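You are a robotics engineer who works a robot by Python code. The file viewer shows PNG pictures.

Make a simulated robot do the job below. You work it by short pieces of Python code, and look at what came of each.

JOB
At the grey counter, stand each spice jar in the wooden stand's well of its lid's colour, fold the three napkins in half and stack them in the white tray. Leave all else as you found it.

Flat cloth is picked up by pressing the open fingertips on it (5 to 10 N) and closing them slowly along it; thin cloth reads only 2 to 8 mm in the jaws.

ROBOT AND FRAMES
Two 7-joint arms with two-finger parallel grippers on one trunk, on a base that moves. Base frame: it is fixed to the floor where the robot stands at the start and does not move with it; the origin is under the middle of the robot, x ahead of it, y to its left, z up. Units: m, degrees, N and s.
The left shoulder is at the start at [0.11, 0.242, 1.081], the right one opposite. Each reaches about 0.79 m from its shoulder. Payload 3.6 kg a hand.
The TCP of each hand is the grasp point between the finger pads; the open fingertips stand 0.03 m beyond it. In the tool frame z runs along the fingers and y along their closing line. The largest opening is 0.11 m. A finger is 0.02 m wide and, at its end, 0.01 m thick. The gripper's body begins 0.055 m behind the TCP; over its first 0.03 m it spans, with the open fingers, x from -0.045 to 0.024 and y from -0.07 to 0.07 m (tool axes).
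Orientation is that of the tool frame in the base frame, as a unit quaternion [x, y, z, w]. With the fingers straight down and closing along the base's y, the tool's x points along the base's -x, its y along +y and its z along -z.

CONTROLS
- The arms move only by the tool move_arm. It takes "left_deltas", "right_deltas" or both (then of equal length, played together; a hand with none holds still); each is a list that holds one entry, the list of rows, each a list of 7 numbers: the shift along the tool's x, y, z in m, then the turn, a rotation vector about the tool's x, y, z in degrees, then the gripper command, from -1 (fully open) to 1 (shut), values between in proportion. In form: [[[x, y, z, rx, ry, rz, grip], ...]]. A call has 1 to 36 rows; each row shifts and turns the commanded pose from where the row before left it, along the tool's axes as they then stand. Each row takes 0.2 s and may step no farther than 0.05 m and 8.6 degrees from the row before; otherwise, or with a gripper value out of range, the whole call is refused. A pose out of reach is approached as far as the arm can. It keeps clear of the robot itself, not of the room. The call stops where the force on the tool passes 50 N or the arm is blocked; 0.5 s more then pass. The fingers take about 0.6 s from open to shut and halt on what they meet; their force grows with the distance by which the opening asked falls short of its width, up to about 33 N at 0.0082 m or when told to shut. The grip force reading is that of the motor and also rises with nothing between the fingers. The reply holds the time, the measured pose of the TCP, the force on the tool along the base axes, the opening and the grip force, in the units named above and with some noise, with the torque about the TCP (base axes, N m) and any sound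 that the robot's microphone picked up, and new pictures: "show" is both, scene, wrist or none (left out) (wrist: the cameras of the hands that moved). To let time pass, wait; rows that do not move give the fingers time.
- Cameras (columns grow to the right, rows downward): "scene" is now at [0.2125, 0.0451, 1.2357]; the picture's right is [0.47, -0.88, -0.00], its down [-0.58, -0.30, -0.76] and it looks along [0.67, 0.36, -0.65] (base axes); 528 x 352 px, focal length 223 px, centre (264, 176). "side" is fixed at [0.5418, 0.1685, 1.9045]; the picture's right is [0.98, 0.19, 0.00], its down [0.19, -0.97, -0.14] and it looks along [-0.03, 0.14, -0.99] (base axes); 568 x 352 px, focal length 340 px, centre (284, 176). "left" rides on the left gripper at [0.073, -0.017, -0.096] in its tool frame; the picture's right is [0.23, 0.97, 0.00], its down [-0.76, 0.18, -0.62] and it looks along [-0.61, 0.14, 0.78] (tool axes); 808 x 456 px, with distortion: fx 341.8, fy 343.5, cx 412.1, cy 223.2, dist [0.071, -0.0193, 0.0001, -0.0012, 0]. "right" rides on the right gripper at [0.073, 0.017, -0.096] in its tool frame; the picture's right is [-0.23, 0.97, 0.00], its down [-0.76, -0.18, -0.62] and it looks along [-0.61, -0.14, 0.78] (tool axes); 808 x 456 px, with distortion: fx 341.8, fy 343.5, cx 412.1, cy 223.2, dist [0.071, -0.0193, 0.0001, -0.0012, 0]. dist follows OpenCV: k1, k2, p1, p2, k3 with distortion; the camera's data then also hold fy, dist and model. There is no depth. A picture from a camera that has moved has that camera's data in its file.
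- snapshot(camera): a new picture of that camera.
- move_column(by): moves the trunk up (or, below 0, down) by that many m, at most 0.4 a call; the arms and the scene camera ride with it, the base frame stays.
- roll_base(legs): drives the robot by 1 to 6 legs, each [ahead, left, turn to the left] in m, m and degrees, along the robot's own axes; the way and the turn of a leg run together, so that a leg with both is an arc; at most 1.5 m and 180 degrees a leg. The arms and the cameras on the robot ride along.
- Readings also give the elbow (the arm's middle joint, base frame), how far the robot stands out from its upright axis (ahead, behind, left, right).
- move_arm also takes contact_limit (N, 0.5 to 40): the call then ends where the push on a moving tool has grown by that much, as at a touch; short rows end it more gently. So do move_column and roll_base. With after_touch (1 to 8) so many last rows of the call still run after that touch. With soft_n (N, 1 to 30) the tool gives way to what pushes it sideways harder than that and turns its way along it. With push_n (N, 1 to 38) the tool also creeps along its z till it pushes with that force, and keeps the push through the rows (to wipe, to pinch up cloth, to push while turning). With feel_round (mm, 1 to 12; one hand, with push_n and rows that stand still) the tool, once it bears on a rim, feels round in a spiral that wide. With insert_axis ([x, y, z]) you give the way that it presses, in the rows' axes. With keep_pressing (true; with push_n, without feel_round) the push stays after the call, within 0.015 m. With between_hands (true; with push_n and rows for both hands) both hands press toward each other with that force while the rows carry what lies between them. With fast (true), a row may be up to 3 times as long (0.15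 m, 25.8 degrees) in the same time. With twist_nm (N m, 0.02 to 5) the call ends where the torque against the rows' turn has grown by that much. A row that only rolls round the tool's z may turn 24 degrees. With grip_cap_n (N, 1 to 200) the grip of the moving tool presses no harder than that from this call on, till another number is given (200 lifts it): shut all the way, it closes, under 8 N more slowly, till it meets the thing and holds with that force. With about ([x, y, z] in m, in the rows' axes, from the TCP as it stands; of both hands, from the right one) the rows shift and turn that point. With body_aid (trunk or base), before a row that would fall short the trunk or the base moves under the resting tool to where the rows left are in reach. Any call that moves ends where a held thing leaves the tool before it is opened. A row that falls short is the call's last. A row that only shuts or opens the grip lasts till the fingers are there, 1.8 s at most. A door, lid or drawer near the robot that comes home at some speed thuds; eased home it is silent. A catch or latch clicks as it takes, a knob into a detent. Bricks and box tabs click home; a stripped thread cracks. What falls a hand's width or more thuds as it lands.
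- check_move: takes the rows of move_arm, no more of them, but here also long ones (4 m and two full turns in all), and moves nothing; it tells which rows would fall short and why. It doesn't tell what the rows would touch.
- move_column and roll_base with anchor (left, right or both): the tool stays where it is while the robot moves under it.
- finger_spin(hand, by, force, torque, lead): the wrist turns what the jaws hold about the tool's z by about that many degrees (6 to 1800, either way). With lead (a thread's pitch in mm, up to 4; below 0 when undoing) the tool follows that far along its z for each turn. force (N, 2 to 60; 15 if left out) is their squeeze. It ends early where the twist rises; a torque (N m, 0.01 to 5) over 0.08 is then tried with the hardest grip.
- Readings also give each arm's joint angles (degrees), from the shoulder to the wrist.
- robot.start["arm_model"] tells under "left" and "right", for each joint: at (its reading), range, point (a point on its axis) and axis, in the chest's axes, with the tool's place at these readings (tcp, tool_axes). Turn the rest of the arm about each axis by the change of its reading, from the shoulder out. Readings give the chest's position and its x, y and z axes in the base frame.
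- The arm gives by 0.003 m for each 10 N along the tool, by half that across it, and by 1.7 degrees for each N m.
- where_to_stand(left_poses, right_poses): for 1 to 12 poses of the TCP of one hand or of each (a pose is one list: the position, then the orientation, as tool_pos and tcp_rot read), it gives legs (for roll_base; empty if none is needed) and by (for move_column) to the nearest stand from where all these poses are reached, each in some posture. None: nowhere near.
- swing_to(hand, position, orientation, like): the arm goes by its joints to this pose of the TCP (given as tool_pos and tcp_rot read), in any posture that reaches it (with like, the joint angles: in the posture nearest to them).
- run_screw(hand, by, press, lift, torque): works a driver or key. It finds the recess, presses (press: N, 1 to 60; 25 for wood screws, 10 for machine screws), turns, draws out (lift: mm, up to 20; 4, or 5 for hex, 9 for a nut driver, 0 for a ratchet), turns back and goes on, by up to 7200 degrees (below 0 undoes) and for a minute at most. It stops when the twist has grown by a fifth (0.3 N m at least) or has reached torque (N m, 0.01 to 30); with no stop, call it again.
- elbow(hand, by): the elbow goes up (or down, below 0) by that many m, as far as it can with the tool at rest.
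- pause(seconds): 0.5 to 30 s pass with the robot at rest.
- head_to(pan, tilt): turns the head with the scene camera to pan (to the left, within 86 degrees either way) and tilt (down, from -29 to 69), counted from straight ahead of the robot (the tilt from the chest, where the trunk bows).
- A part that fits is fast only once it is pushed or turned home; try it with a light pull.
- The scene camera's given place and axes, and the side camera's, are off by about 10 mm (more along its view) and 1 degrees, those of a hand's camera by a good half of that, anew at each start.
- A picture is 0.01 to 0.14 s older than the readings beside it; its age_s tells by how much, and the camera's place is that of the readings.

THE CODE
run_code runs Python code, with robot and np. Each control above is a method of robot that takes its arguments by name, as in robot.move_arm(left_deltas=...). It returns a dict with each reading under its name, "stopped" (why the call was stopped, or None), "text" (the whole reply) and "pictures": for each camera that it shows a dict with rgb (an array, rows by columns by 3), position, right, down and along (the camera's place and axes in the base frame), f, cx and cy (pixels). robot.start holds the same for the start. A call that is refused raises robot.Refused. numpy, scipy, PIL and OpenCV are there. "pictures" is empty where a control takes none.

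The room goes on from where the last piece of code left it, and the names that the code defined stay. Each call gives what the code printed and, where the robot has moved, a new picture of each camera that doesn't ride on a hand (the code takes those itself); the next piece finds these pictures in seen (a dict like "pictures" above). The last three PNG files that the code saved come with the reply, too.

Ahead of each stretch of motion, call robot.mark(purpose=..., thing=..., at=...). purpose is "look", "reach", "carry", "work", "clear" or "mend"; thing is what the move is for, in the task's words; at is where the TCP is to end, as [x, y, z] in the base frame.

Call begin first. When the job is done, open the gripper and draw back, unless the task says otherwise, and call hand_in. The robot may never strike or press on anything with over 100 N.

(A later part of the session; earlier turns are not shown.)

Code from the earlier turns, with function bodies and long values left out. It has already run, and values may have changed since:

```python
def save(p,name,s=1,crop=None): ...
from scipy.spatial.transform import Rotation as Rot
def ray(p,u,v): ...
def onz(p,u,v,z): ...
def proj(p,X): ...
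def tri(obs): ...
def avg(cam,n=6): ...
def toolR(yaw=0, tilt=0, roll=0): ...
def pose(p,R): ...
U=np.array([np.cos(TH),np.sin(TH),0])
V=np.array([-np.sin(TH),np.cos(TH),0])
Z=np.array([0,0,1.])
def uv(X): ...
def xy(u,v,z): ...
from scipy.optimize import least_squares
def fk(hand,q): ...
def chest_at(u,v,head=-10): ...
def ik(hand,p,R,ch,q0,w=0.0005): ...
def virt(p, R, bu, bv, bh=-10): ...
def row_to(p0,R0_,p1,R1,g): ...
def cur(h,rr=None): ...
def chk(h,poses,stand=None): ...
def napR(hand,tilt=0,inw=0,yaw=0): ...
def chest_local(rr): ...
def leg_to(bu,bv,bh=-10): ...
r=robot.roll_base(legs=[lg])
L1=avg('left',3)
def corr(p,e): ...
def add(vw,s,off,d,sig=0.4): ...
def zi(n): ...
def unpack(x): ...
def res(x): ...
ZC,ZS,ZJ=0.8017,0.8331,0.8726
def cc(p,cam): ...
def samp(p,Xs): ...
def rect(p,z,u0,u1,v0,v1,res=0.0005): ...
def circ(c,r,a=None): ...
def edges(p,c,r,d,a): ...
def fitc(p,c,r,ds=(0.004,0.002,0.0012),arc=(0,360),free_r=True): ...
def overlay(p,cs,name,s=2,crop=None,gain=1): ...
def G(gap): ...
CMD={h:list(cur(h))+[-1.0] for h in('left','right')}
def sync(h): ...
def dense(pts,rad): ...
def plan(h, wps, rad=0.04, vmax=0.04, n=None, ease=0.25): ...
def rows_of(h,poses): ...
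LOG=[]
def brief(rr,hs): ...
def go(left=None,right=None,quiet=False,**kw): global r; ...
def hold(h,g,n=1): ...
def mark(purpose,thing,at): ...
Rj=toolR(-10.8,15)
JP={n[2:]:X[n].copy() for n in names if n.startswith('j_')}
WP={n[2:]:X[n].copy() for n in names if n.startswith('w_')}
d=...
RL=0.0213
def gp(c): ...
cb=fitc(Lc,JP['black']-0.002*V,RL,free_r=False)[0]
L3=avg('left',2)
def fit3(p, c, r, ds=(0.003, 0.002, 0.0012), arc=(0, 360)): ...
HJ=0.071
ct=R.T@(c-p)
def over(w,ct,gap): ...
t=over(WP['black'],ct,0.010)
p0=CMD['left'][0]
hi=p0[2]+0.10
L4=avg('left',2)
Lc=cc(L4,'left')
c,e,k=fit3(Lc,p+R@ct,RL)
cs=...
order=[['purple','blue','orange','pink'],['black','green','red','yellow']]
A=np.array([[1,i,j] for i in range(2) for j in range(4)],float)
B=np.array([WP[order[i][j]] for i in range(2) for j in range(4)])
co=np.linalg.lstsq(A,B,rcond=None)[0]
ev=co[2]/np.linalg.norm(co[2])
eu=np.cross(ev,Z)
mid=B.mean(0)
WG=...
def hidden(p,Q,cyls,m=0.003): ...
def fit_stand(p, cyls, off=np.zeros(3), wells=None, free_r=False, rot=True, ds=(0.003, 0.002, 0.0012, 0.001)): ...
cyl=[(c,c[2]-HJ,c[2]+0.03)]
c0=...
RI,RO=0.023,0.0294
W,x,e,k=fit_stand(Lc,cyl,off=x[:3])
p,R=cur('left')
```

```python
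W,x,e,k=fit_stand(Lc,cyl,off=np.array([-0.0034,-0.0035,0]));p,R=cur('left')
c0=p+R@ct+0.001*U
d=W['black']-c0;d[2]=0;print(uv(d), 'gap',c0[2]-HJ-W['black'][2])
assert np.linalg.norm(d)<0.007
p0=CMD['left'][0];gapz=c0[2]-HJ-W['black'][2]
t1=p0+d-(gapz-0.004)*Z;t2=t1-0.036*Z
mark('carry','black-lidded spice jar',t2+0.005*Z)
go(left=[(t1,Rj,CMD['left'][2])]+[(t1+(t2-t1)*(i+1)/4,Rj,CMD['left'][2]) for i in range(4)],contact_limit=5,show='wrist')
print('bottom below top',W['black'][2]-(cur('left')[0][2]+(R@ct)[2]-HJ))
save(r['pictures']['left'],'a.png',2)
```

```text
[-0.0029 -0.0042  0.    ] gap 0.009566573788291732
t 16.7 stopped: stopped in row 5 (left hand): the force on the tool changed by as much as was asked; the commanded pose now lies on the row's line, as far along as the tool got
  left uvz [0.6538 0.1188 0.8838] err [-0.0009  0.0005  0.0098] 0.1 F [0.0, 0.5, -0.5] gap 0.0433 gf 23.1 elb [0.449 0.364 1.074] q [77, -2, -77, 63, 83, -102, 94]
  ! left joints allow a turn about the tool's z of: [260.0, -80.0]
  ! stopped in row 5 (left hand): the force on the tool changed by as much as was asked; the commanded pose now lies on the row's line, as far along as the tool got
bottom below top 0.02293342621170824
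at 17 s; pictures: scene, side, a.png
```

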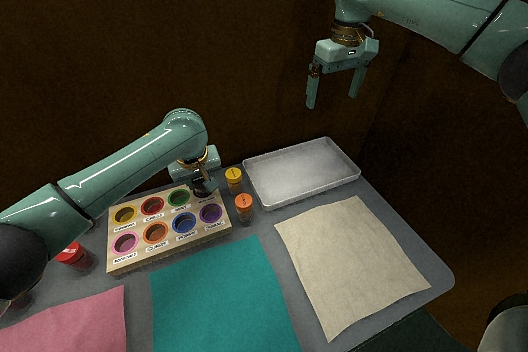

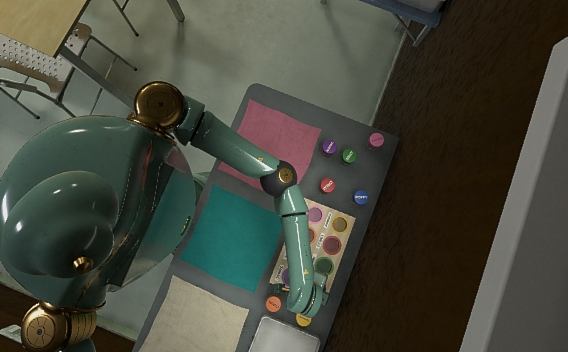

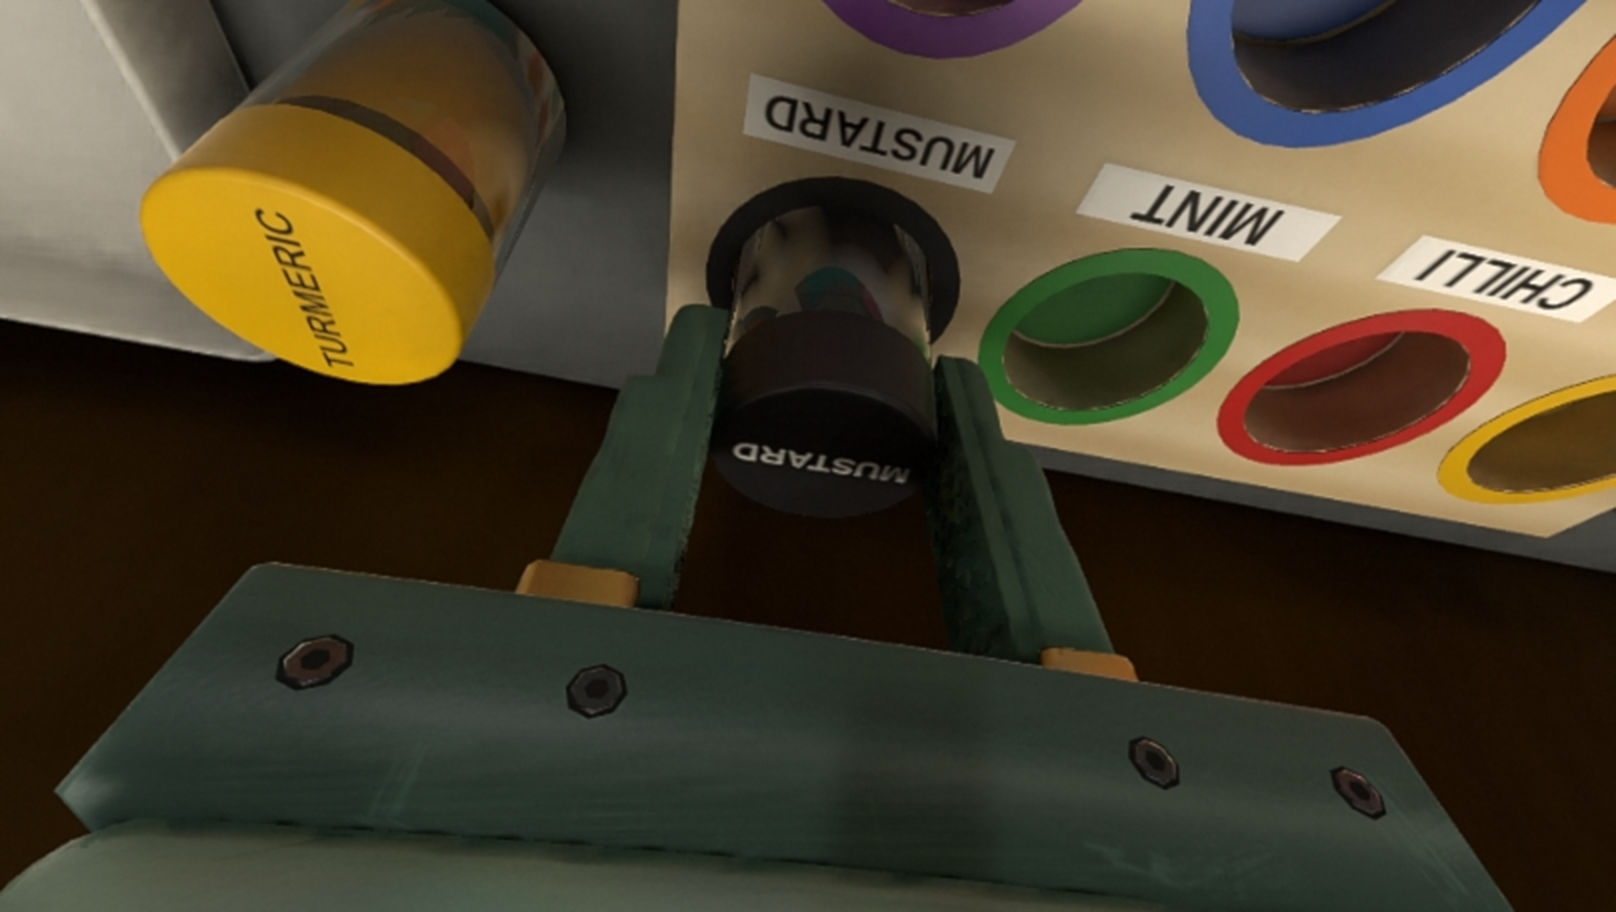

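```python
Lq=cc(r['pictures']['left'],'left')
for q in (cc(L4,'left'),Lq):
    c,rr,e,k=fitc(q,JP['yellow']-0.003*U-0.003*V,RL);print(uv(c),rr,e,k)
cy=fitc(Lq,c,RL,free_r=False)[0];print(uv(cy))
def release_to(name_from,name,c,lift=0.055,opening=0.064,hi=None):
    p0=CMD['left'][0];g=gp(c)
    top=p0[2]+lift
    mark('clear',name_from+'-lidded spice jar',np.r_[p0[:2],top])
    ps=hold('left',G(0.052))
    path=plan('left',[(np.r_[p0[:2],top+0.005],Rj,G(0.052)),(np.r_[g[:2],top+0.005],None,G(opening)),(g,None,None)],rad=[0.02,0.025])
    return ps,path,g
CMD['left'][1]=cur('left')[1]
mark('clear','black-lidded spice jar',CMD['left'][0])
go(left=hold('left',G(0.052)),quiet=True)
print(r['left_finger_gap'],r['stopped'])
p0=CMD['left'][0];g=gp(cy);top=p0[2]+0.058
mark('reach','yellow-lidded spice jar',g)
go(left=plan('left',[(np.r_[p0[:2],top],Rj,None),(np.r_[g[:2],top],None,G(0.062)),(g,None,None)],rad=[0.022,0.025],vmax=0.035))
L5=avg('left',2);Lc=cc(L5,'left');p,R=cur('left')
c,rr,e,k=fitc(Lc,cy,RL,free_r=False);print(uv(c),e,R.T@(c-p),uv(gp(c)-p))
overlay(Lc,[circ(c,RL)],'a.png',2,None,1.3)
```

```text
[0.6528 0.0318 0.8726] 0.022110254798951904 0.00011267102286647256 90
[0.6537 0.0312 0.8726] 0.02247111713923937 0.00022628367623086718 90
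[0.6548 0.0311 0.8726]
0.0524 None
t 19.3 stopped: None
  left uvz [0.6483 0.0292 0.8742] err [-0.      0.     -0.0001] 0.3 F [0.1, 0.2, -0.1] gap 0.0615 gf 0.0 elb [0.418 0.253 1.094] q [78, -23, -78, 34, 78, -92, 85]
  ! left joints allow a turn about the tool's z of: [250.0, -80.0]
[0.6545 0.033  0.8726] 0.0002100799852518629 [-0.0056  0.0038  0.0031] [-0.0003  0.0018  0.0001]
at 19 s; pictures: scene, side, a.png
```

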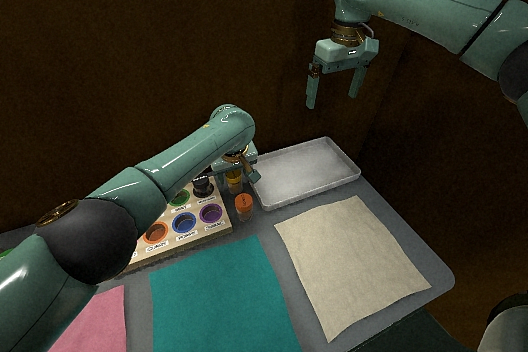

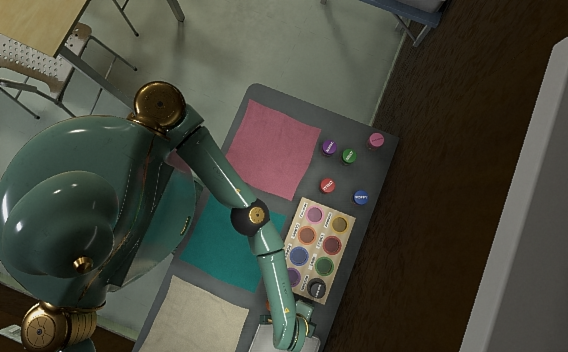

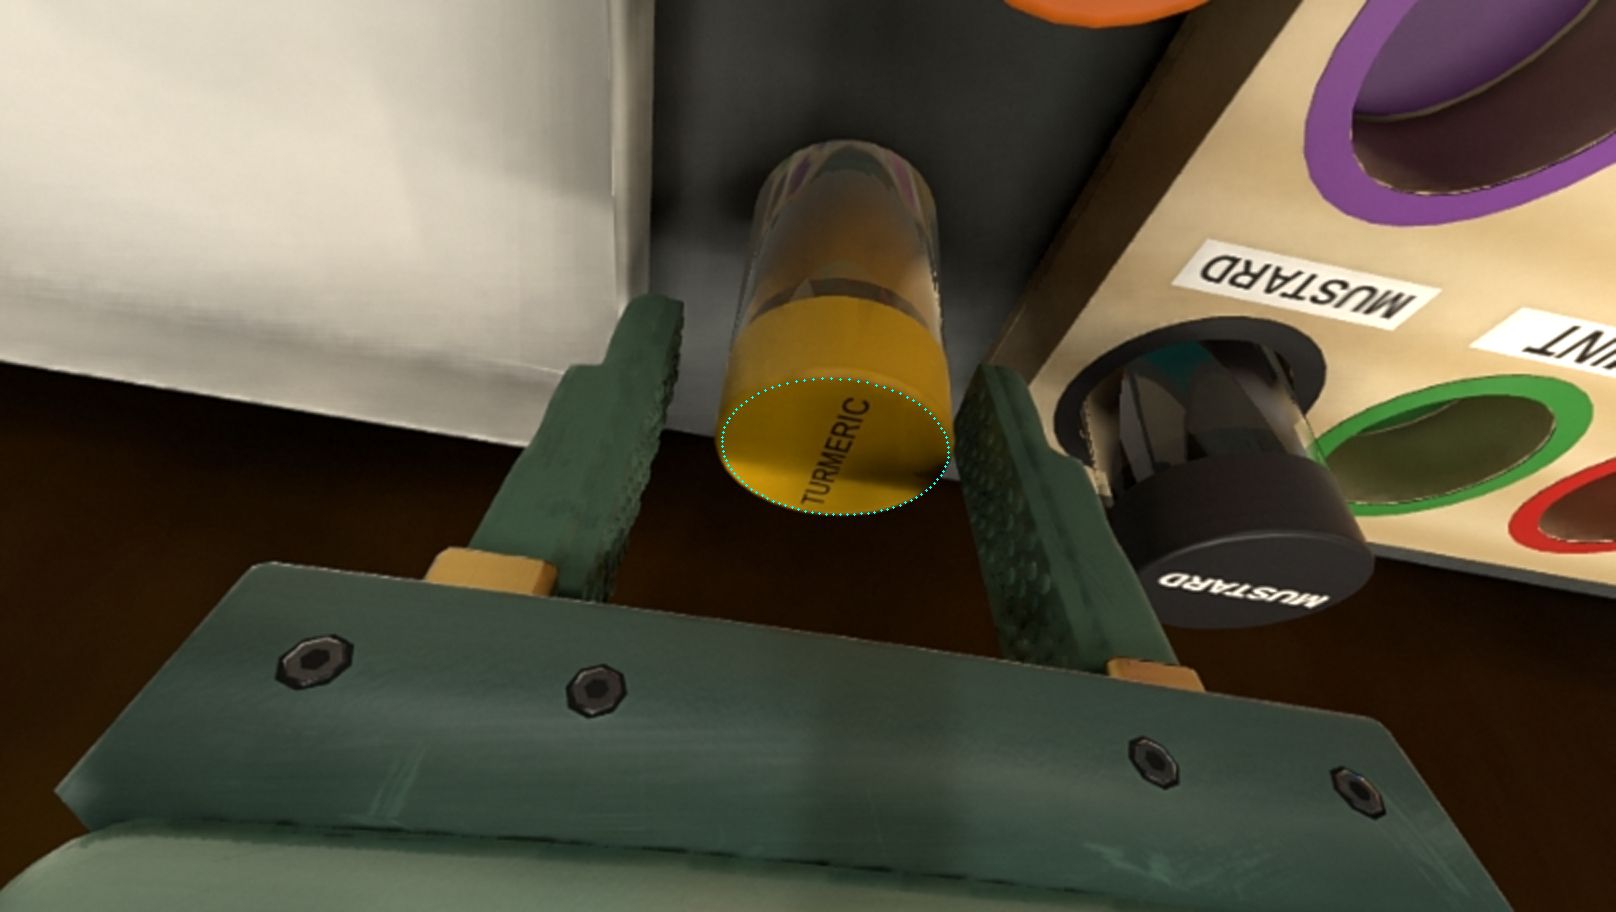

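```python
# outline of a jar as the hand camera sees it, sized on the black jar that went in
q=cc(L4,'left');pp,RR=cur('left',LOG[2]);c0=pp+RR@ct+0.001*U
JM=[]
for dz,r0,arc in((0.0,0.0213,(-70,70)),(0.018,0.022,(110,250)),(HJ,0.0205,(125,235))):
    Q,st=edges(q,c0-dz*Z,r0,0.002,np.radians(np.linspace(*arc,60)));rr=np.linalg.norm((Q-c0)[:,:2],axis=1)
    JM.append((dz,float(np.median(rr)),arc));print(dz,np.percentile(rr,[10,50,90]))
def fit_jar(p,c,ds=(0.003,0.002,0.0012)):
    c=np.array(c,float);o=p['position']
    for d in ds:
        Dv=[];dz_=[];r_=[]
        for dz,r0,arc in JM:
            Q,st=edges(p,c-dz*Z,r0,d,np.radians(np.linspace(*arc,50)))
            for t in Q: Dv.append(t-o);dz_.append(dz);r_.append(r0)
        Dv=np.array(Dv);dz_=np.array(dz_);r_=np.array(r_)
        def f(x):
            W=o+Dv*((x[2]-dz_-o[2])/Dv[:,2])[:,None]
            return np.linalg.norm(W[:,:2]-x[:2],axis=1)-r_
        s_=least_squares(f,c,loss='cauchy',f_scale=0.0003,x_scale=0.001);c=s_.x
    return c,[round(float(np.median(s_.fun[dz_==m[0]]))*1000,2) for m in JM],round(float(np.median(np.abs(s_.fun)))*1000,2)
def jar_curves(c): return [circ(c-dz*Z,r0,np.radians(np.linspace(*arc,30))) for dz,r0,arc in JM]
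print('L3',[ (cur('left',LOG[1])[1].T@(t[0]-cur('left',LOG[1])[0]),t[1:]) for t in [fit_jar(cc(L3,'left'),cb)]], 'L4',RR.T@(c0-pp))
WOFF={n:np.array([-0.003,-0.003,0]) for n in WG}
placed=['black']
def grip_and_hover(name,c):
    global ct,Lc,W,cj,Lh
    g=gp(c);p,R=cur('left');dd=g-p;dd[2]=0
    mark('reach',name+'-lidded spice jar',g)
    t0=CMD['left'][0]+dd
    go(left=[(t0,Rj,G(0.052)),(t0,Rj,G(0.037)),(t0,Rj,G(0.037))],show='wrist')
    assert not r['stopped'] and 0.040<r['left_finger_gap']<0.046
    q=cc(r['pictures']['left'],'left');p,R=cur('left')
    cj,e1,e2=fit_jar(q,np.r_[c[:2],ZJ]);ct=R.T@(cj-p);print('in hand',ct,e1,e2)
    if np.linalg.norm(ct-[-0.007,0.002,0.003])>0.005: ct=np.array([-0.007,0.002,0.003]);print('default ct')
    t=over(WG[name]+WOFF[name],ct,0.008);p0=CMD['left'][0];hi=p0[2]+0.102
    mark('carry',name+'-lidded spice jar',t-0.031*Z)
    go(left=plan('left',[(np.r_[p0[:2],hi+0.003],Rj,None),(np.r_[t[:2],hi+0.003],None,None),(t,None,None)],rad=[0.025,0.025]))
    assert not r['stopped']
    Lh=avg('left',2);Lc=cc(Lh,'left');p,R=cur('left')
    cj,e1,e2=fit_jar(Lc,p+R@ct);print('at hover',R.T@(cj-p),e1,e2)
    cyl=[(cj,cj[2]-HJ,cj[2]+0.03)]+[(WG[n]+WOFF[name],ZS,ZS+0.048) for n in placed]
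    W,x,e,k=fit_stand(Lc,cyl,off=WOFF[name],wells=[n for n in WG if n not in placed],rot=False);print('stand',x[:3],round(e*1000,2),k)
    W2,x2,e,k=fit_stand(Lc,cyl,off=x[:3],wells=[name],rot=False);print('own ring',x2[:3],round(e*1000,2),k)
    print('offset',uv(W[name]-cj+HJ*Z),uv(W2[name]-cj+HJ*Z))
    overlay(Lc,jar_curves(cj)+[circ(W[n],rr) for n in WG if n not in placed for rr in(RI,RO)],'a.png',2,None,1.4)
grip_and_hover('yellow',c)
```

```text
0.0 [0.0202 0.0205 0.0208]
0.018 [0.0221 0.0226 0.0237]
0.071 [0.0207 0.0209 0.0212]
L3 [(array([-0.0082,  0.0019,  0.0038]), ([0.06, -0.03, 0.06], 0.31))] L4 [-0.0081  0.0019  0.0037]
t 20.2 stopped: None
  left uvz [0.6483 0.0307 0.8744] err [ 0.0003 -0.0003  0.0001] 0.3 F [0.0, 0.1, -0.1] gap 0.0433 gf 22.7 elb [0.419 0.256 1.094] q [78, -22, -78, 35, 78, -93, 85]
  ! left joints allow a turn about the tool's z of: [250.0, -80.0]
in hand [-0.0034  0.0019  0.0001] [0.05, 0.0, -0.01] 0.18
t 23.6 stopped: None
  left uvz [0.6619 0.323  0.9109] err [ 0.0007  0.0003 -0.0004] 0.1 F [0.0, 0.2, -1.1] gap 0.0433 gf 23.8 elb [0.417 0.536 1.068] q [72, 30, -67, 89, 89, -107, 85]
  ! left joints allow a turn about the tool's z of: [250.0, -80.0]
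at hover [-0.0036  0.0016 -0.0002] [0.02, -0.07, 0.0] 0.14
stand [-0.0027 -0.0038  0.0026] 0.19 306
own ring [-0.0018 -0.0041  0.0007] 0.09 65
offset [-0.0004 -0.0007 -0.0053] [ 0.0005 -0.0009 -0.0072]
at 24 s; pictures: scene, side, a.png
```

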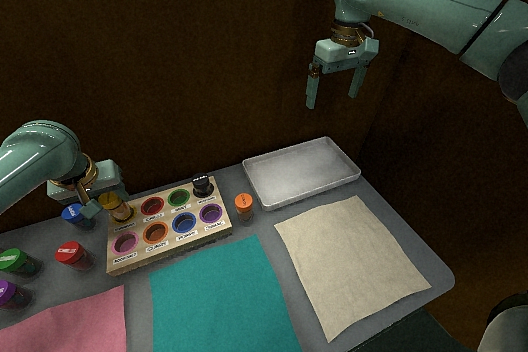

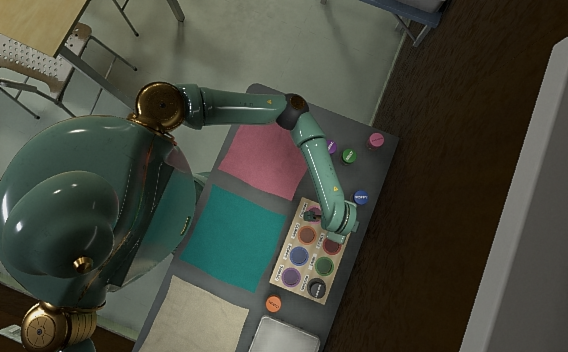

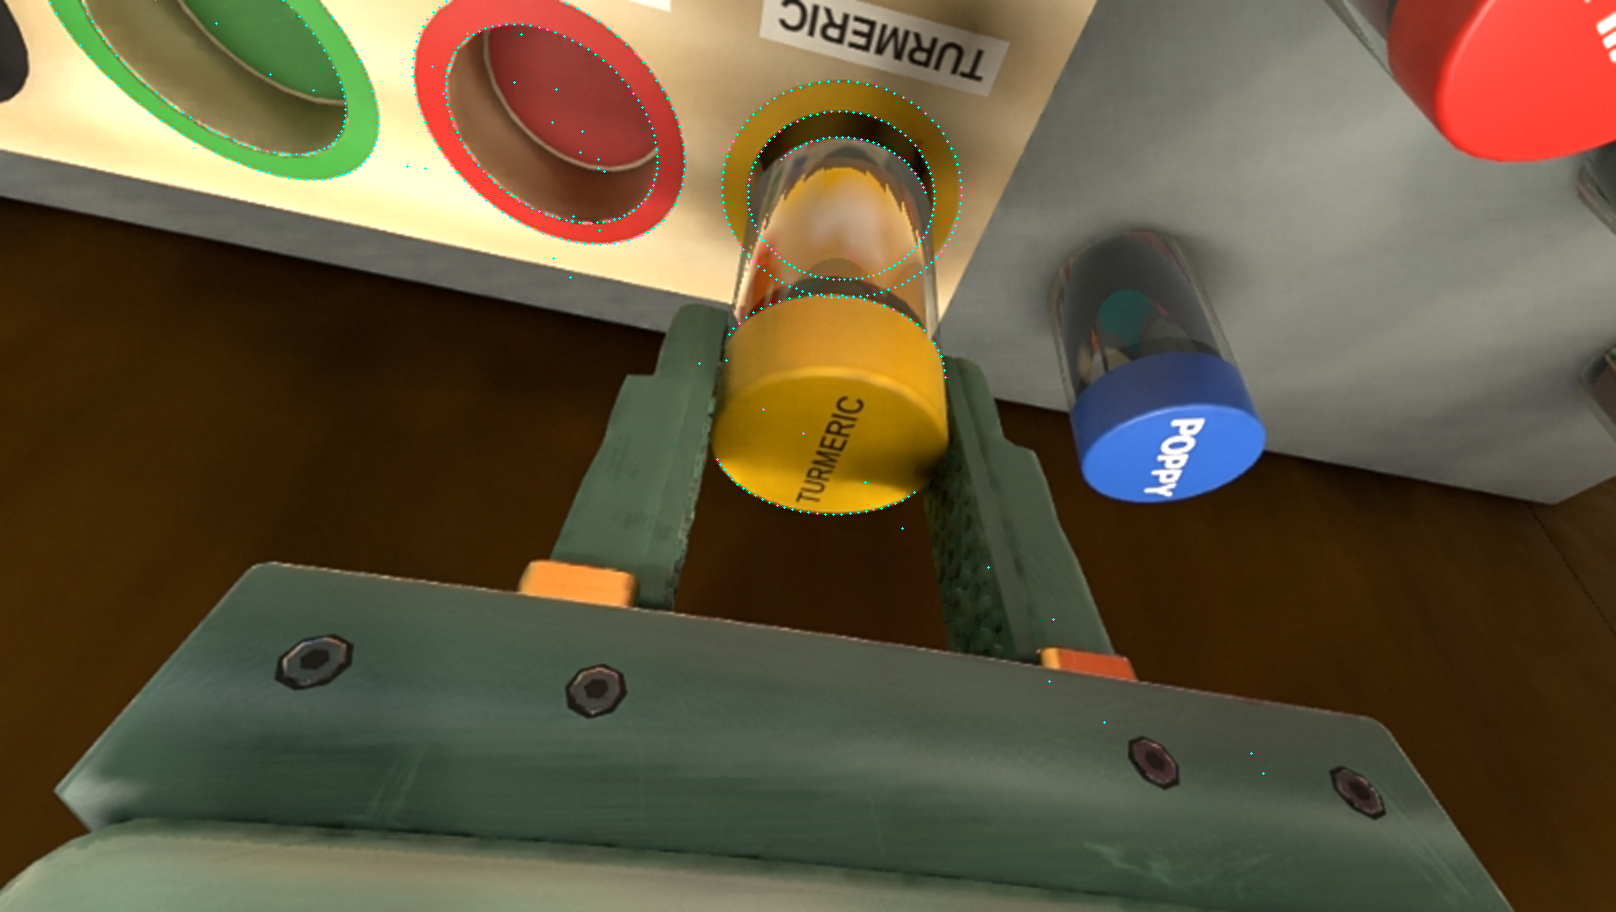

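```python
_samp=samp
def samp(p,Xs):
    c,ok=_samp(p,Xs);d=Xs-p['position'];ok&=(d@p['along'])/np.linalg.norm(d,axis=1)>0.55
    return c,ok
def insert(name,d):
    d=np.array(d,float);gapz=-d[2];d[2]=0;assert np.linalg.norm(d)<0.007
    p0=CMD['left'][0];z0=cur('left')[0][2];g=CMD['left'][2]
    t1=p0+d-max(gapz-0.004,0.001)*Z;t2=p0+d-(gapz+0.029)*Z
    mark('carry',name+'-lidded spice jar',t2+0.005*Z)
    go(left=[(t1,Rj,g)]+[(t1+(t2-t1)*(i+1)/4,Rj,g) for i in range(4)],contact_limit=4,show='wrist')
    depth=z0-cur('left')[0][2]-gapz;print('depth',round(depth,4))
    save(r['pictures']['left'],'b.png',1)
    return depth
def next_jar(name_from,name,c,opening=0.064):
    global Lc,cn
    placed.append(name_from)
    mark('clear',name_from+'-lidded spice jar',CMD['left'][0])
    go(left=hold('left',G(0.052)),quiet=True)
    p0=CMD['left'][0];g=gp(c);top=p0[2]+0.058
    mark('reach',name+'-lidded spice jar',g)
    go(left=plan('left',[(np.r_[p0[:2],top],Rj,None),(np.r_[g[:2],top],None,G(opening)),(g,None,None)],rad=[0.022,0.025],vmax=0.04),show='wrist')
    assert not r['stopped']
    Lc=cc(r['pictures']['left'],'left');p,R=cur('left')
    cn,e1,e2=fit_jar(Lc,np.r_[c[:2],ZJ],ds=(0.005,0.003,0.002,0.0012));print('next',uv(cn),e1,e2,'shift',uv(gp(cn)-p))
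    overlay(Lc,jar_curves(cn),'c.png',1,None,1.3)
cbl=fitc(Lc,JP['blue']-0.003*V-0.002*U,RL)[0];print('blue',uv(cbl-JP['blue']))
d=(W['yellow']-cj+HJ*Z)+0.0004*U-0.001*Z
dep=insert('yellow',d)
if dep>0.019:
    next_jar('yellow','red',JP['red']-0.0025*V-0.001*U)
```

```text
blue [-0.0003 -0.0028  0.    ]
t 25.9 stopped: stopped in row 5 (left hand): the force on the tool changed by as much as was asked; the commanded pose now lies on the row's line, as far along as the tool got
  left uvz [0.6615 0.3226 0.8813] err [0.0004 0.0006 0.0053] 0.1 F [-0.2, 0.1, -1.1] gap 0.0433 gf 22.9 elb [0.412 0.533 1.054] q [69, 30, -68, 87, 85, -103, 83]
  ! left joints allow a turn about the tool's z of: [250.0, -90.0]
  ! stopped in row 5 (left hand): the force on the tool changed by as much as was asked; the commanded pose now lies on the row's line, as far along as the tool got
depth 0.0233
t 28.4 stopped: None
  left uvz [0.5797 0.4195 0.874 ] err [-0.0003 -0.0001 -0.0003] 0.2 F [0.1, 0.1, -0.1] gap 0.0644 gf 0.0 elb [0.333 0.633 1.063] q [60, 52, -65, 110, 85, -98, 83]
  ! left joints allow a turn about the tool's z of: [250.0, -90.0]
next [0.5867 0.4206 0.8735] [0.04, -0.12, 0.03] 0.18 shift [ 0.0005 -0.0009  0.0003]
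at 28 s; pictures: scene, side, b.png, c.png
```

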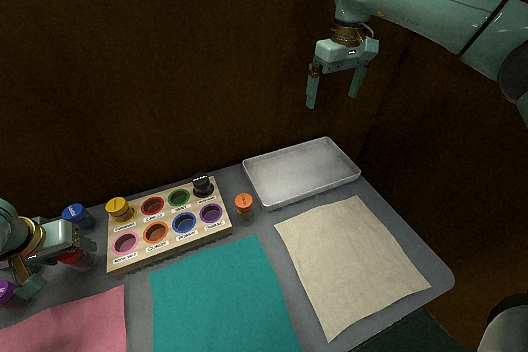

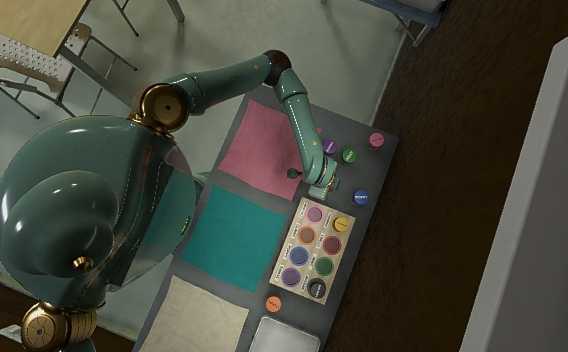

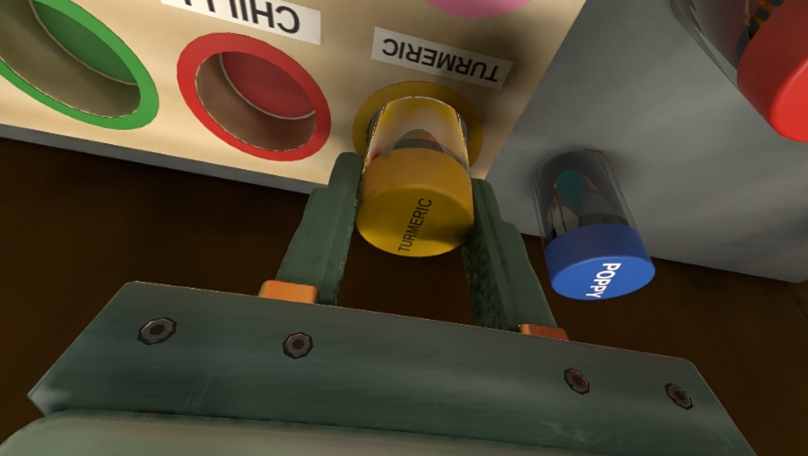

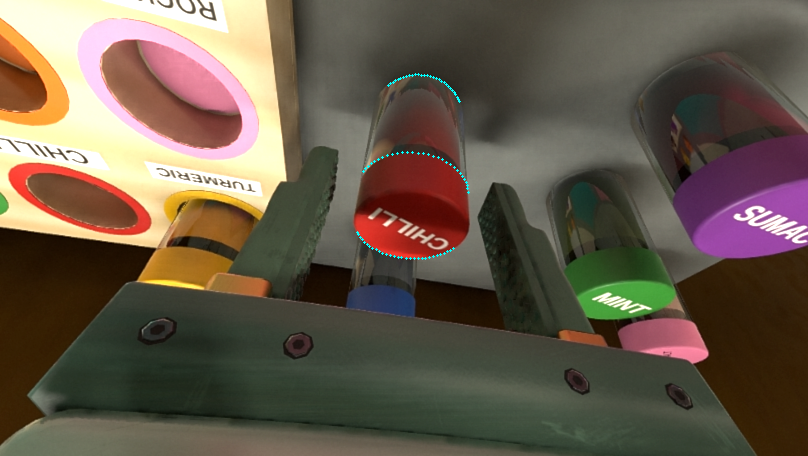

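```python
q=cc(L1,'left');pp=q['position'];
p_,R_=np.array([0.5702,0.5087,1.1168]),Rot.from_quat([0.094,0.996,-0.002,0.0]).as_matrix()
for u,v in [(1087,385),(1122,392),(1165,470),(1200,482),(1245,560),(1340,690),(558,277),(505,270),(455,330),(405,338),(350,400),(228,517)]:
    o,d=ray(q,u/2,v/2);o=R_.T@(o-p_);d=R_.T@d;print((u,v),o+d*(0.0055-o[0])/d[0])
def grip_and_hover(name,c):
    global ct,Lc,W,W2,cj,Lh
    g=gp(c);p,R=cur('left');dd=g-p;dd[2]=0
    mark('reach',name+'-lidded spice jar',g)
    if np.linalg.norm(dd)>0.002:
        t0=CMD['left'][0]+dd;ps=[(t0,Rj,G(0.052)),(t0,Rj,G(0.037)),(t0,Rj,G(0.037))]
    else: ps=hold('left',G(0.037),2)
    go(left=ps,show='wrist')
    assert not r['stopped'] and 0.040<r['left_finger_gap']<0.046
    q=cc(r['pictures']['left'],'left');p,R=cur('left')
    cj,e1,e2=fit_jar(q,np.r_[c[:2],ZJ]);ct=R.T@(cj-p);print('in hand',ct,e1,e2)
    if np.linalg.norm(ct-[-0.006,0.002,0.002])>0.006: ct=np.array([-0.006,0.002,0.002]);print('default ct')
    t=over(WG[name]+WOFF[name],ct,0.007);p0=CMD['left'][0];hi=p0[2]+0.102
    mark('carry',name+'-lidded spice jar',t-0.031*Z)
    go(left=plan('left',[(np.r_[p0[:2],hi+0.003],Rj,None),(np.r_[t[:2],hi+0.003],None,None),(t,None,None)],rad=[0.022,0.022]))
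    assert not r['stopped']
    Lh=avg('left',2);Lc=cc(Lh,'left');p,R=cur('left')
    cj,e1,e2=fit_jar(Lc,p+R@ct);print('at hover',R.T@(cj-p),e1,e2)
    cyl=[(cj,cj[2]-HJ,cj[2]+0.03)]+[(WG[n]+WOFF[name],ZS,ZS+0.048) for n in placed]
    W,x,e,k=fit_stand(Lc,cyl,off=WOFF[name],wells=[n for n in WG if n not in placed],rot=False);print('stand',x[:3],round(e*1000,2),k)
    W2,x2,e,k=fit_stand(Lc,cyl,off=x[:3],wells=[name],rot=False);print('own ring',x2[:3],round(e*1000,2),k)
    print('offset',uv(W[name]-cj+HJ*Z),uv(W2[name]-cj+HJ*Z))
    overlay(Lc,jar_curves(cj)+[circ(W[n],rr) for n in WG if n not in placed and np.linalg.norm(WG[n]-WG[name])<0.15 for rr in(RI,RO)],'a.png',2,(150,0,700,300),1.4)
WOFF={n:np.array([-0.0027,-0.0037,0.0012]) for n in WG}
grip_and_hover('red',cn)
```

```text
(1087, 385) [0.0055 0.0593 0.0303]
(1122, 392) [0.0055 0.0676 0.0303]
(1165, 470) [0.0055 0.0665 0.0035]
(1200, 482) [0.0055 0.0729 0.0017]
(1245, 560) [ 0.0055  0.0715 -0.0181]
(1340, 690) [ 0.0055  0.0731 -0.0415]
(558, 277) [ 0.0055 -0.0538  0.029 ]
(505, 270) [ 0.0055 -0.0629  0.0272]
(455, 330) [ 0.0055 -0.0628  0.0042]
(405, 338) [ 0.0055 -0.0681 -0.0007]
(350, 400) [ 0.0055 -0.0676 -0.0175]
(228, 517) [ 0.0055 -0.0684 -0.0404]
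t 29.5 stopped: None
  left uvz [0.5796 0.4196 0.8745] err [-0.0004  0.      0.0002] 0.2 F [0.0, 0.1, -0.1] gap 0.0432 gf 19.8 elb [0.334 0.633 1.063] q [60, 52, -65, 110, 86, -99, 83]
  ! left joints allow a turn about the tool's z of: [250.0, -90.0]
in hand [-0.0062  0.0015  0.0027] [0.02, 0.0, 0.05] 0.16
t 32.3 stopped: None
  left uvz [0.658  0.2539 0.9122] err [ 0.0003 -0.0008  0.0001] 0.1 F [0.2, 0.2, -0.9] gap 0.0432 gf 19.6 elb [0.438 0.488 1.07 ] q [75, 21, -71, 85, 89, -109, 92]
  ! left joints allow a turn about the tool's z of: [260.0, -80.0]
at hover [-0.0062  0.0019  0.0023] [0.05, 0.03, -0.01] 0.16
stand [-0.0029 -0.0039  0.0017] 0.15 234
own ring [-0.0025 -0.0038  0.0007] 0.07 64
offset [-0.0003  0.0002 -0.0059] [ 0.0001  0.0003 -0.0068]
at 32 s; pictures: scene, side, a.png
```

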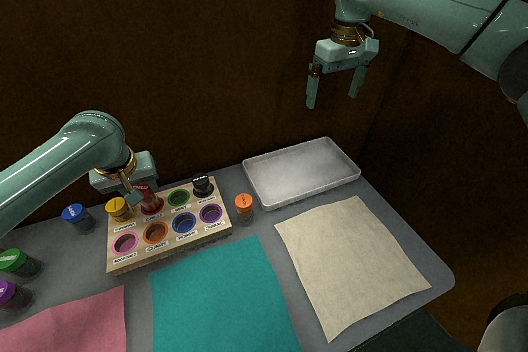

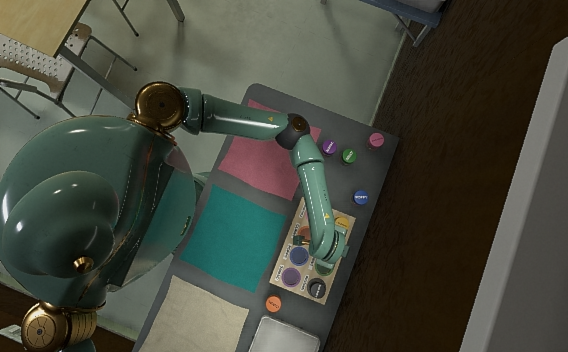

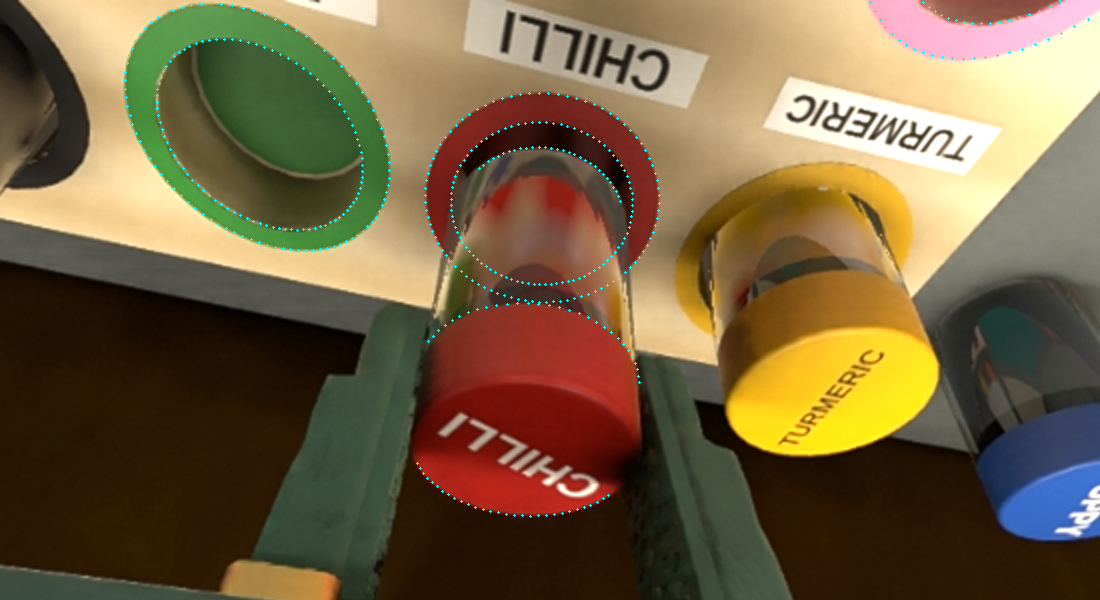

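```python
dep=insert('red',(W['red']+W2['red'])/2-cj+HJ*Z)
assert dep>0.019
next_jar('red','green',JP['green']-0.003*V-0.001*U)
assert np.linalg.norm((gp(cn)-cur('left')[0]))<0.006
grip_and_hover('green',cn)
```

```text
t 34.5 stopped: stopped in row 5 (left hand): the force on the tool changed by as much as was asked; the commanded pose now lies on the row's line, as far along as the tool got
  left uvz [0.6571 0.2548 0.8828] err [-0.0005 -0.0002  0.0061] 0.1 F [-0.5, 0.6, -0.4] gap 0.0432 gf 19.2 elb [0.431 0.485 1.055] q [72, 21, -71, 83, 84, -105, 90]
  ! left joints allow a turn about the tool's z of: [260.0, -80.0]
  ! stopped in row 5 (left hand): the force on the tool changed by as much as was asked; the commanded pose now lies on the row's line, as far along as the tool got
depth 0.023
t 38.1 stopped: None
  left uvz [0.6119 0.5294 0.8747] err [ 0.0008 -0.0006  0.0004] 0.0 F [-0.2, 0.2, -0.2] gap 0.0651 gf 0.0 elb [0.305 0.661 1.082] q [59, 60, -60, 97, 89, -89, 59]
  ! left joints allow a turn about the tool's z of: [230.0, -110.0]
next [0.6192 0.531  0.8727] [-0.0, -0.12, 0.15] 0.22 shift [ 0.0009 -0.0003 -0.0004]
t 38.9 stopped: None
  left uvz [0.6119 0.5301 0.8749] err [0.0008 0.0002 0.0006] 0.3 F [-0.2, 0.1, -0.3] gap 0.0433 gf 23.6 elb [0.305 0.661 1.082] q [59, 60, -60, 97, 89, -89, 59]
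  ! left joints allow a turn about the tool's z of: [230.0, -110.0]
in hand [-0.0062  0.0014  0.0033] [-0.01, -0.16, 0.07] 0.3
t 42.7 stopped: None
  left uvz [0.6581 0.1863 0.9122] err [ 0.001  -0.0007 -0.0004] 0.2 F [0.0, 0.0, -1.0] gap 0.0433 gf 22.6 elb [0.452 0.429 1.079] q [78, 10, -75, 76, 88, -108, 96]
  ! left joints allow a turn about the tool's z of: [260.0, -70.0]
at hover [-0.0071  0.0016  0.0037] [0.04, 0.0, 0.02] 0.18
stand [-0.0028 -0.0037 -0.0001] 0.09 135
own ring [-0.0032 -0.0037  0.0006] 0.05 71
offset [-0.002   0.0004 -0.0065] [-0.0024  0.0003 -0.0058]
at 43 s; pictures: scene, side, b.png, c.png, a.png
```

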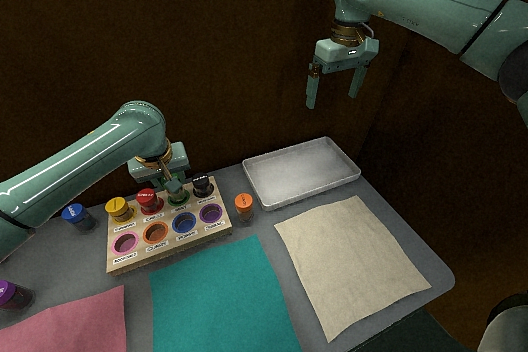

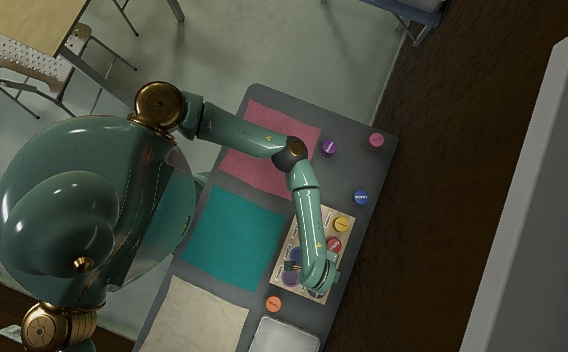

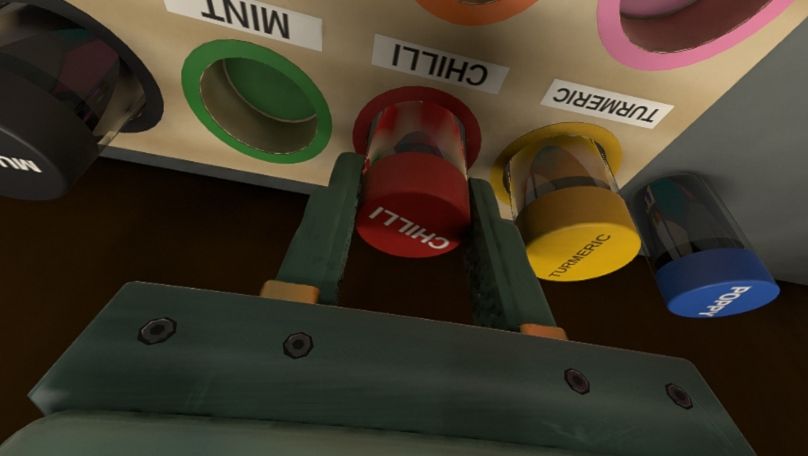

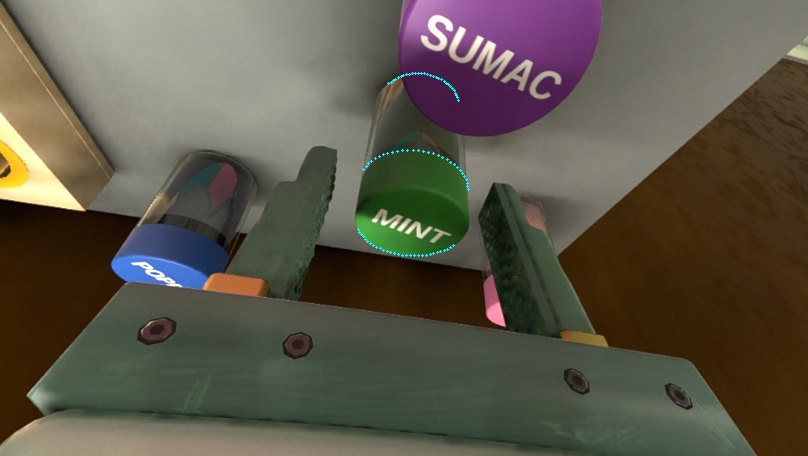

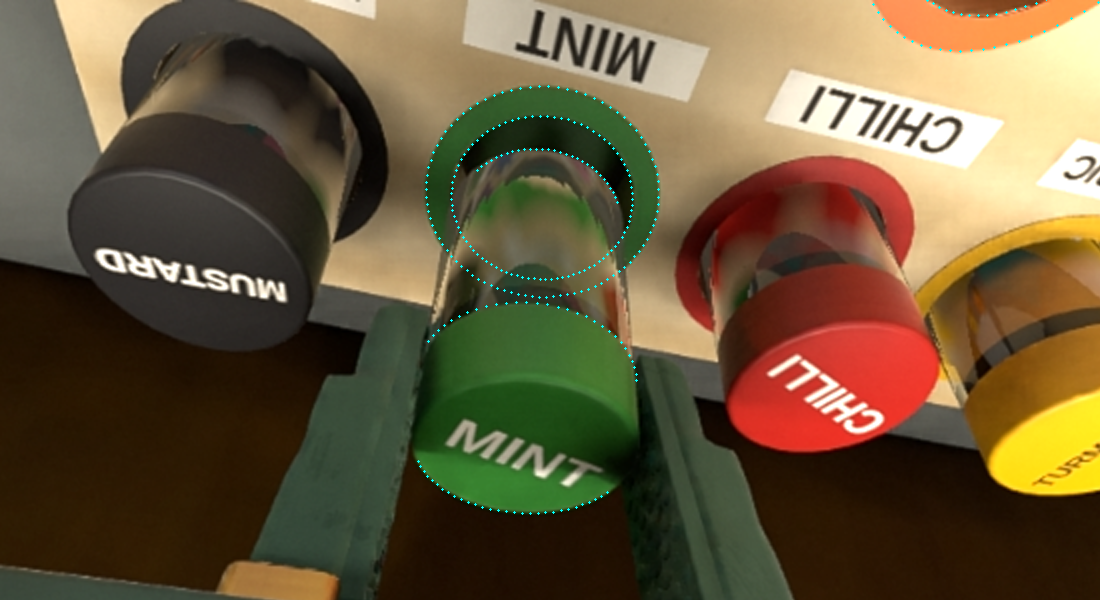

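```python
dep=insert('green',(W['green']+W2['green'])/2-cj+HJ*Z+0.0003*U)
assert dep>0.019
next_jar('green','purple',JP['purple']-0.0035*V-0.0005*U)
assert np.linalg.norm((gp(cn)-cur('left')[0]))<0.006
grip_and_hover('purple',cn)
```

```text
t 44.9 stopped: stopped in row 5 (left hand): the force on the tool changed by as much as was asked; the commanded pose now lies on the row's line, as far along as the tool got
  left uvz [0.6555 0.1871 0.8845] err [ 0.0002 -0.0003  0.007 ] 0.2 F [-0.2, 0.2, -1.3] gap 0.0433 gf 23.5 elb [0.446 0.429 1.065] q [75, 10, -75, 75, 84, -104, 94]
  ! left joints allow a turn about the tool's z of: [260.0, -80.0]
  ! stopped in row 5 (left hand): the force on the tool changed by as much as was asked; the commanded pose now lies on the row's line, as far along as the tool got
depth 0.0216
t 49.1 stopped: None
  left uvz [0.5445 0.5335 0.874 ] err [-0.0004 -0.0003 -0.0003] 0.3 F [-0.2, 0.2, -0.3] gap 0.0627 gf 0.1 elb [0.257 0.691 1.112] q [56, 72, -64, 112, 86, -82, 64]
  ! left joints allow a turn about the tool's z of: [230.0, -100.0]
next [0.5516 0.536  0.8721] [0.0, -0.01, 0.03] 0.19 shift [0.0006 0.0007 0.0003]
t 50.1 stopped: None
  left uvz [0.545  0.5335 0.8744] err [ 0.0001 -0.0002  0.0001] 0.1 F [-0.7, 0.3, 0.9] gap 0.0432 gf 20.1 elb [0.258 0.691 1.112] q [56, 72, -64, 112, 87, -82, 64]
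  ! left joints allow a turn about the tool's z of: [230.0, -100.0]
in hand [-0.0064  0.0018  0.0039] [-0.02, -0.07, 0.12] 0.16
t 54.6 stopped: None
  left uvz [0.5734 0.1188 0.9118] err [ 0.0001 -0.0004 -0.0014] 0.3 F [-0.8, 0.1, -1.5] gap 0.0432 gf 20.1 elb [0.453 0.4   1.08 ] q [78, 5, -82, 88, 92, -113, 117]
  ! left joints allow a turn about the tool's z of: [280.0, -50.0]
at hover [-0.0059  0.0019  0.003 ] [0.01, -0.21, 0.12] 0.22
stand [-0.0039 -0.0017  0.    ] 0.14 368
own ring [-0.0042 -0.0018  0.0005] 0.07 68
offset [-0.0009  0.0021 -0.0063] [-0.0011  0.0019 -0.0058]
at 55 s; pictures: scene, side, b.png, c.png, a.png
```

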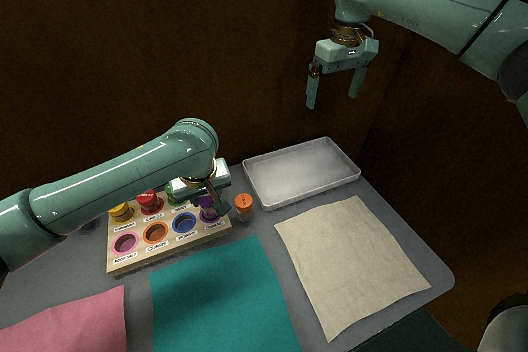

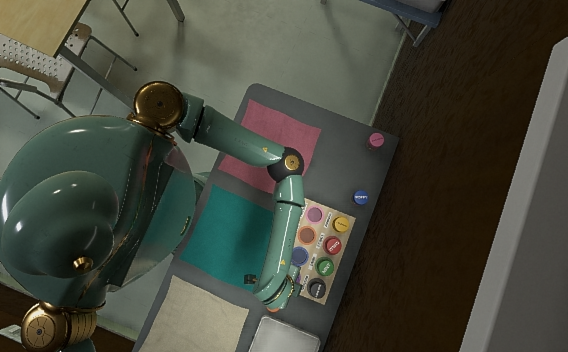

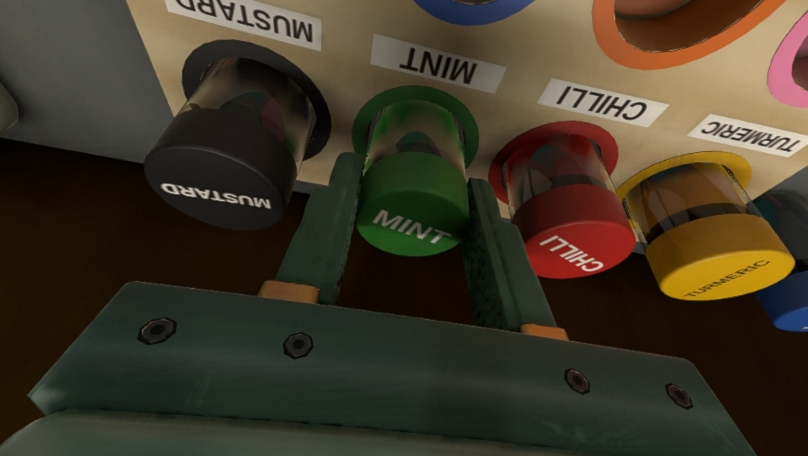

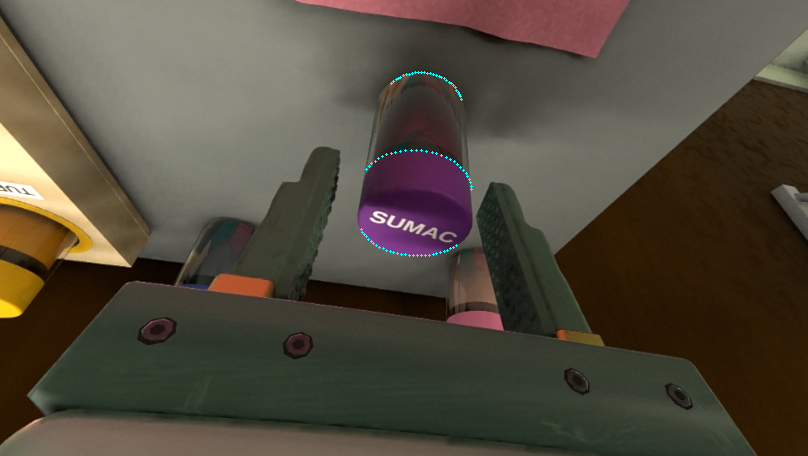

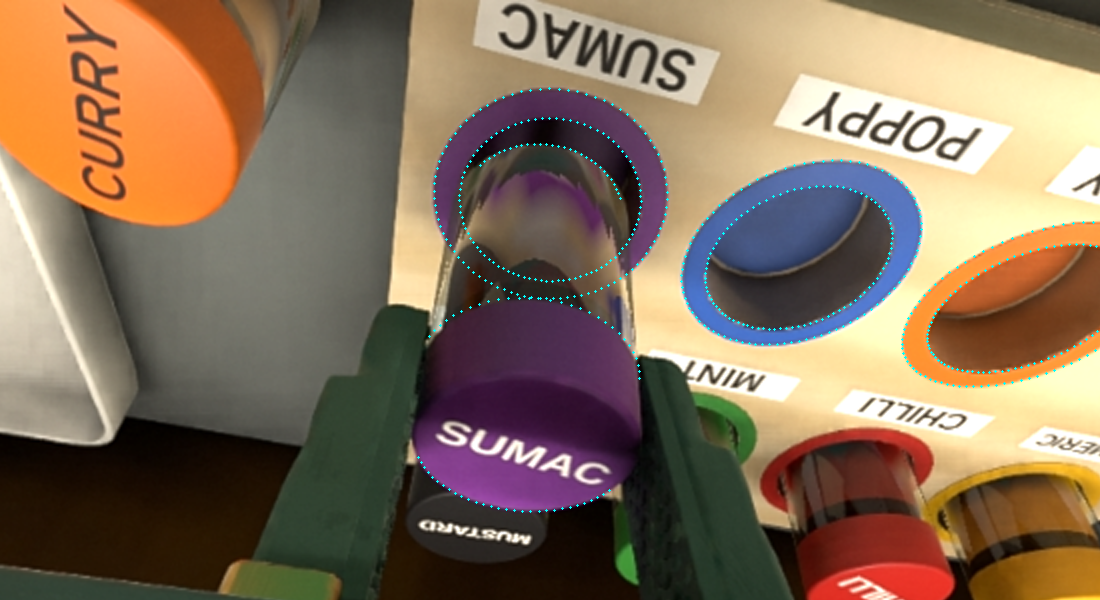

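```python
for n in ('blue','orange','pink'): WOFF[n]=np.array([-0.0036,-0.0024,0.0008])
dep=insert('purple',(W['purple']+W2['purple'])/2-cj+HJ*Z)
assert dep>0.019
next_jar('purple','orange',JP['orange']-0.002*V-0.002*U,opening=0.062)
assert np.linalg.norm((gp(cn)-cur('left')[0]))<0.006
grip_and_hover('orange',cn)
```

```text
t 56.7 stopped: stopped in row 5 (left hand): the force on the tool changed by as much as was asked; the commanded pose now lies on the row's line, as far along as the tool got
  left uvz [0.5727 0.1211 0.8846] err [ 0.0004 -0.0001  0.0065] 0.4 F [0.0, 0.1, -1.0] gap 0.0432 gf 20.5 elb [0.445 0.4   1.06 ] q [74, 5, -82, 87, 87, -111, 114]
  ! left joints allow a turn about the tool's z of: [280.0, -60.0]
  ! stopped in row 5 (left hand): the force on the tool changed by as much as was asked; the commanded pose now lies on the row's line, as far along as the tool got
depth 0.0211
t 59.3 stopped: None
  left uvz [0.5498 0.0375 0.8732] err [-0.0003  0.0001 -0.0011] 0.3 F [0.0, 0.0, 0.1] gap 0.0631 gf 0.0 elb [0.435 0.321 1.064] q [75, -10, -86, 74, 85, -108, 116]
  ! left joints allow a turn about the tool's z of: [280.0, -60.0]
next [0.5549 0.039  0.8749] [0.04, -0.07, 0.04] 0.16 shift [-0.0015 -0.0005  0.0011]
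t 60.4 stopped: None
  left uvz [0.55   0.0379 0.8736] err [-0.0001  0.0004 -0.0007] 0.2 F [-0.3, 0.0, 0.1] gap 0.0432 gf 19.6 elb [0.436 0.321 1.064] q [75, -10, -86, 74, 85, -108, 116]
  ! left joints allow a turn about the tool's z of: [280.0, -60.0]
in hand [-0.0048  0.0019 -0.0001] [0.02, -0.07, 0.06] 0.14
t 63.5 stopped: None
  left uvz [0.577  0.2558 0.9096] err [ 0.0013 -0.0001 -0.0001] 0.2 F [-0.1, -0.3, -1.3] gap 0.0432 gf 19.6 elb [0.42  0.524 1.064] q [72, 28, -75, 106, 92, -114, 109]
  ! left joints allow a turn about the tool's z of: [280.0, -60.0]
at hover [-0.0045  0.0018 -0.0004] [-0.0, -0.13, 0.05] 0.17
stand [-0.0029 -0.0029  0.0008] 0.14 344
own ring [-0.0027 -0.0027  0.0004] 0.07 65
offset [-0.0002 -0.0001 -0.0063] [-0.      0.0001 -0.0067]
at 63 s; pictures: scene, side, b.png, c.png, a.png
```

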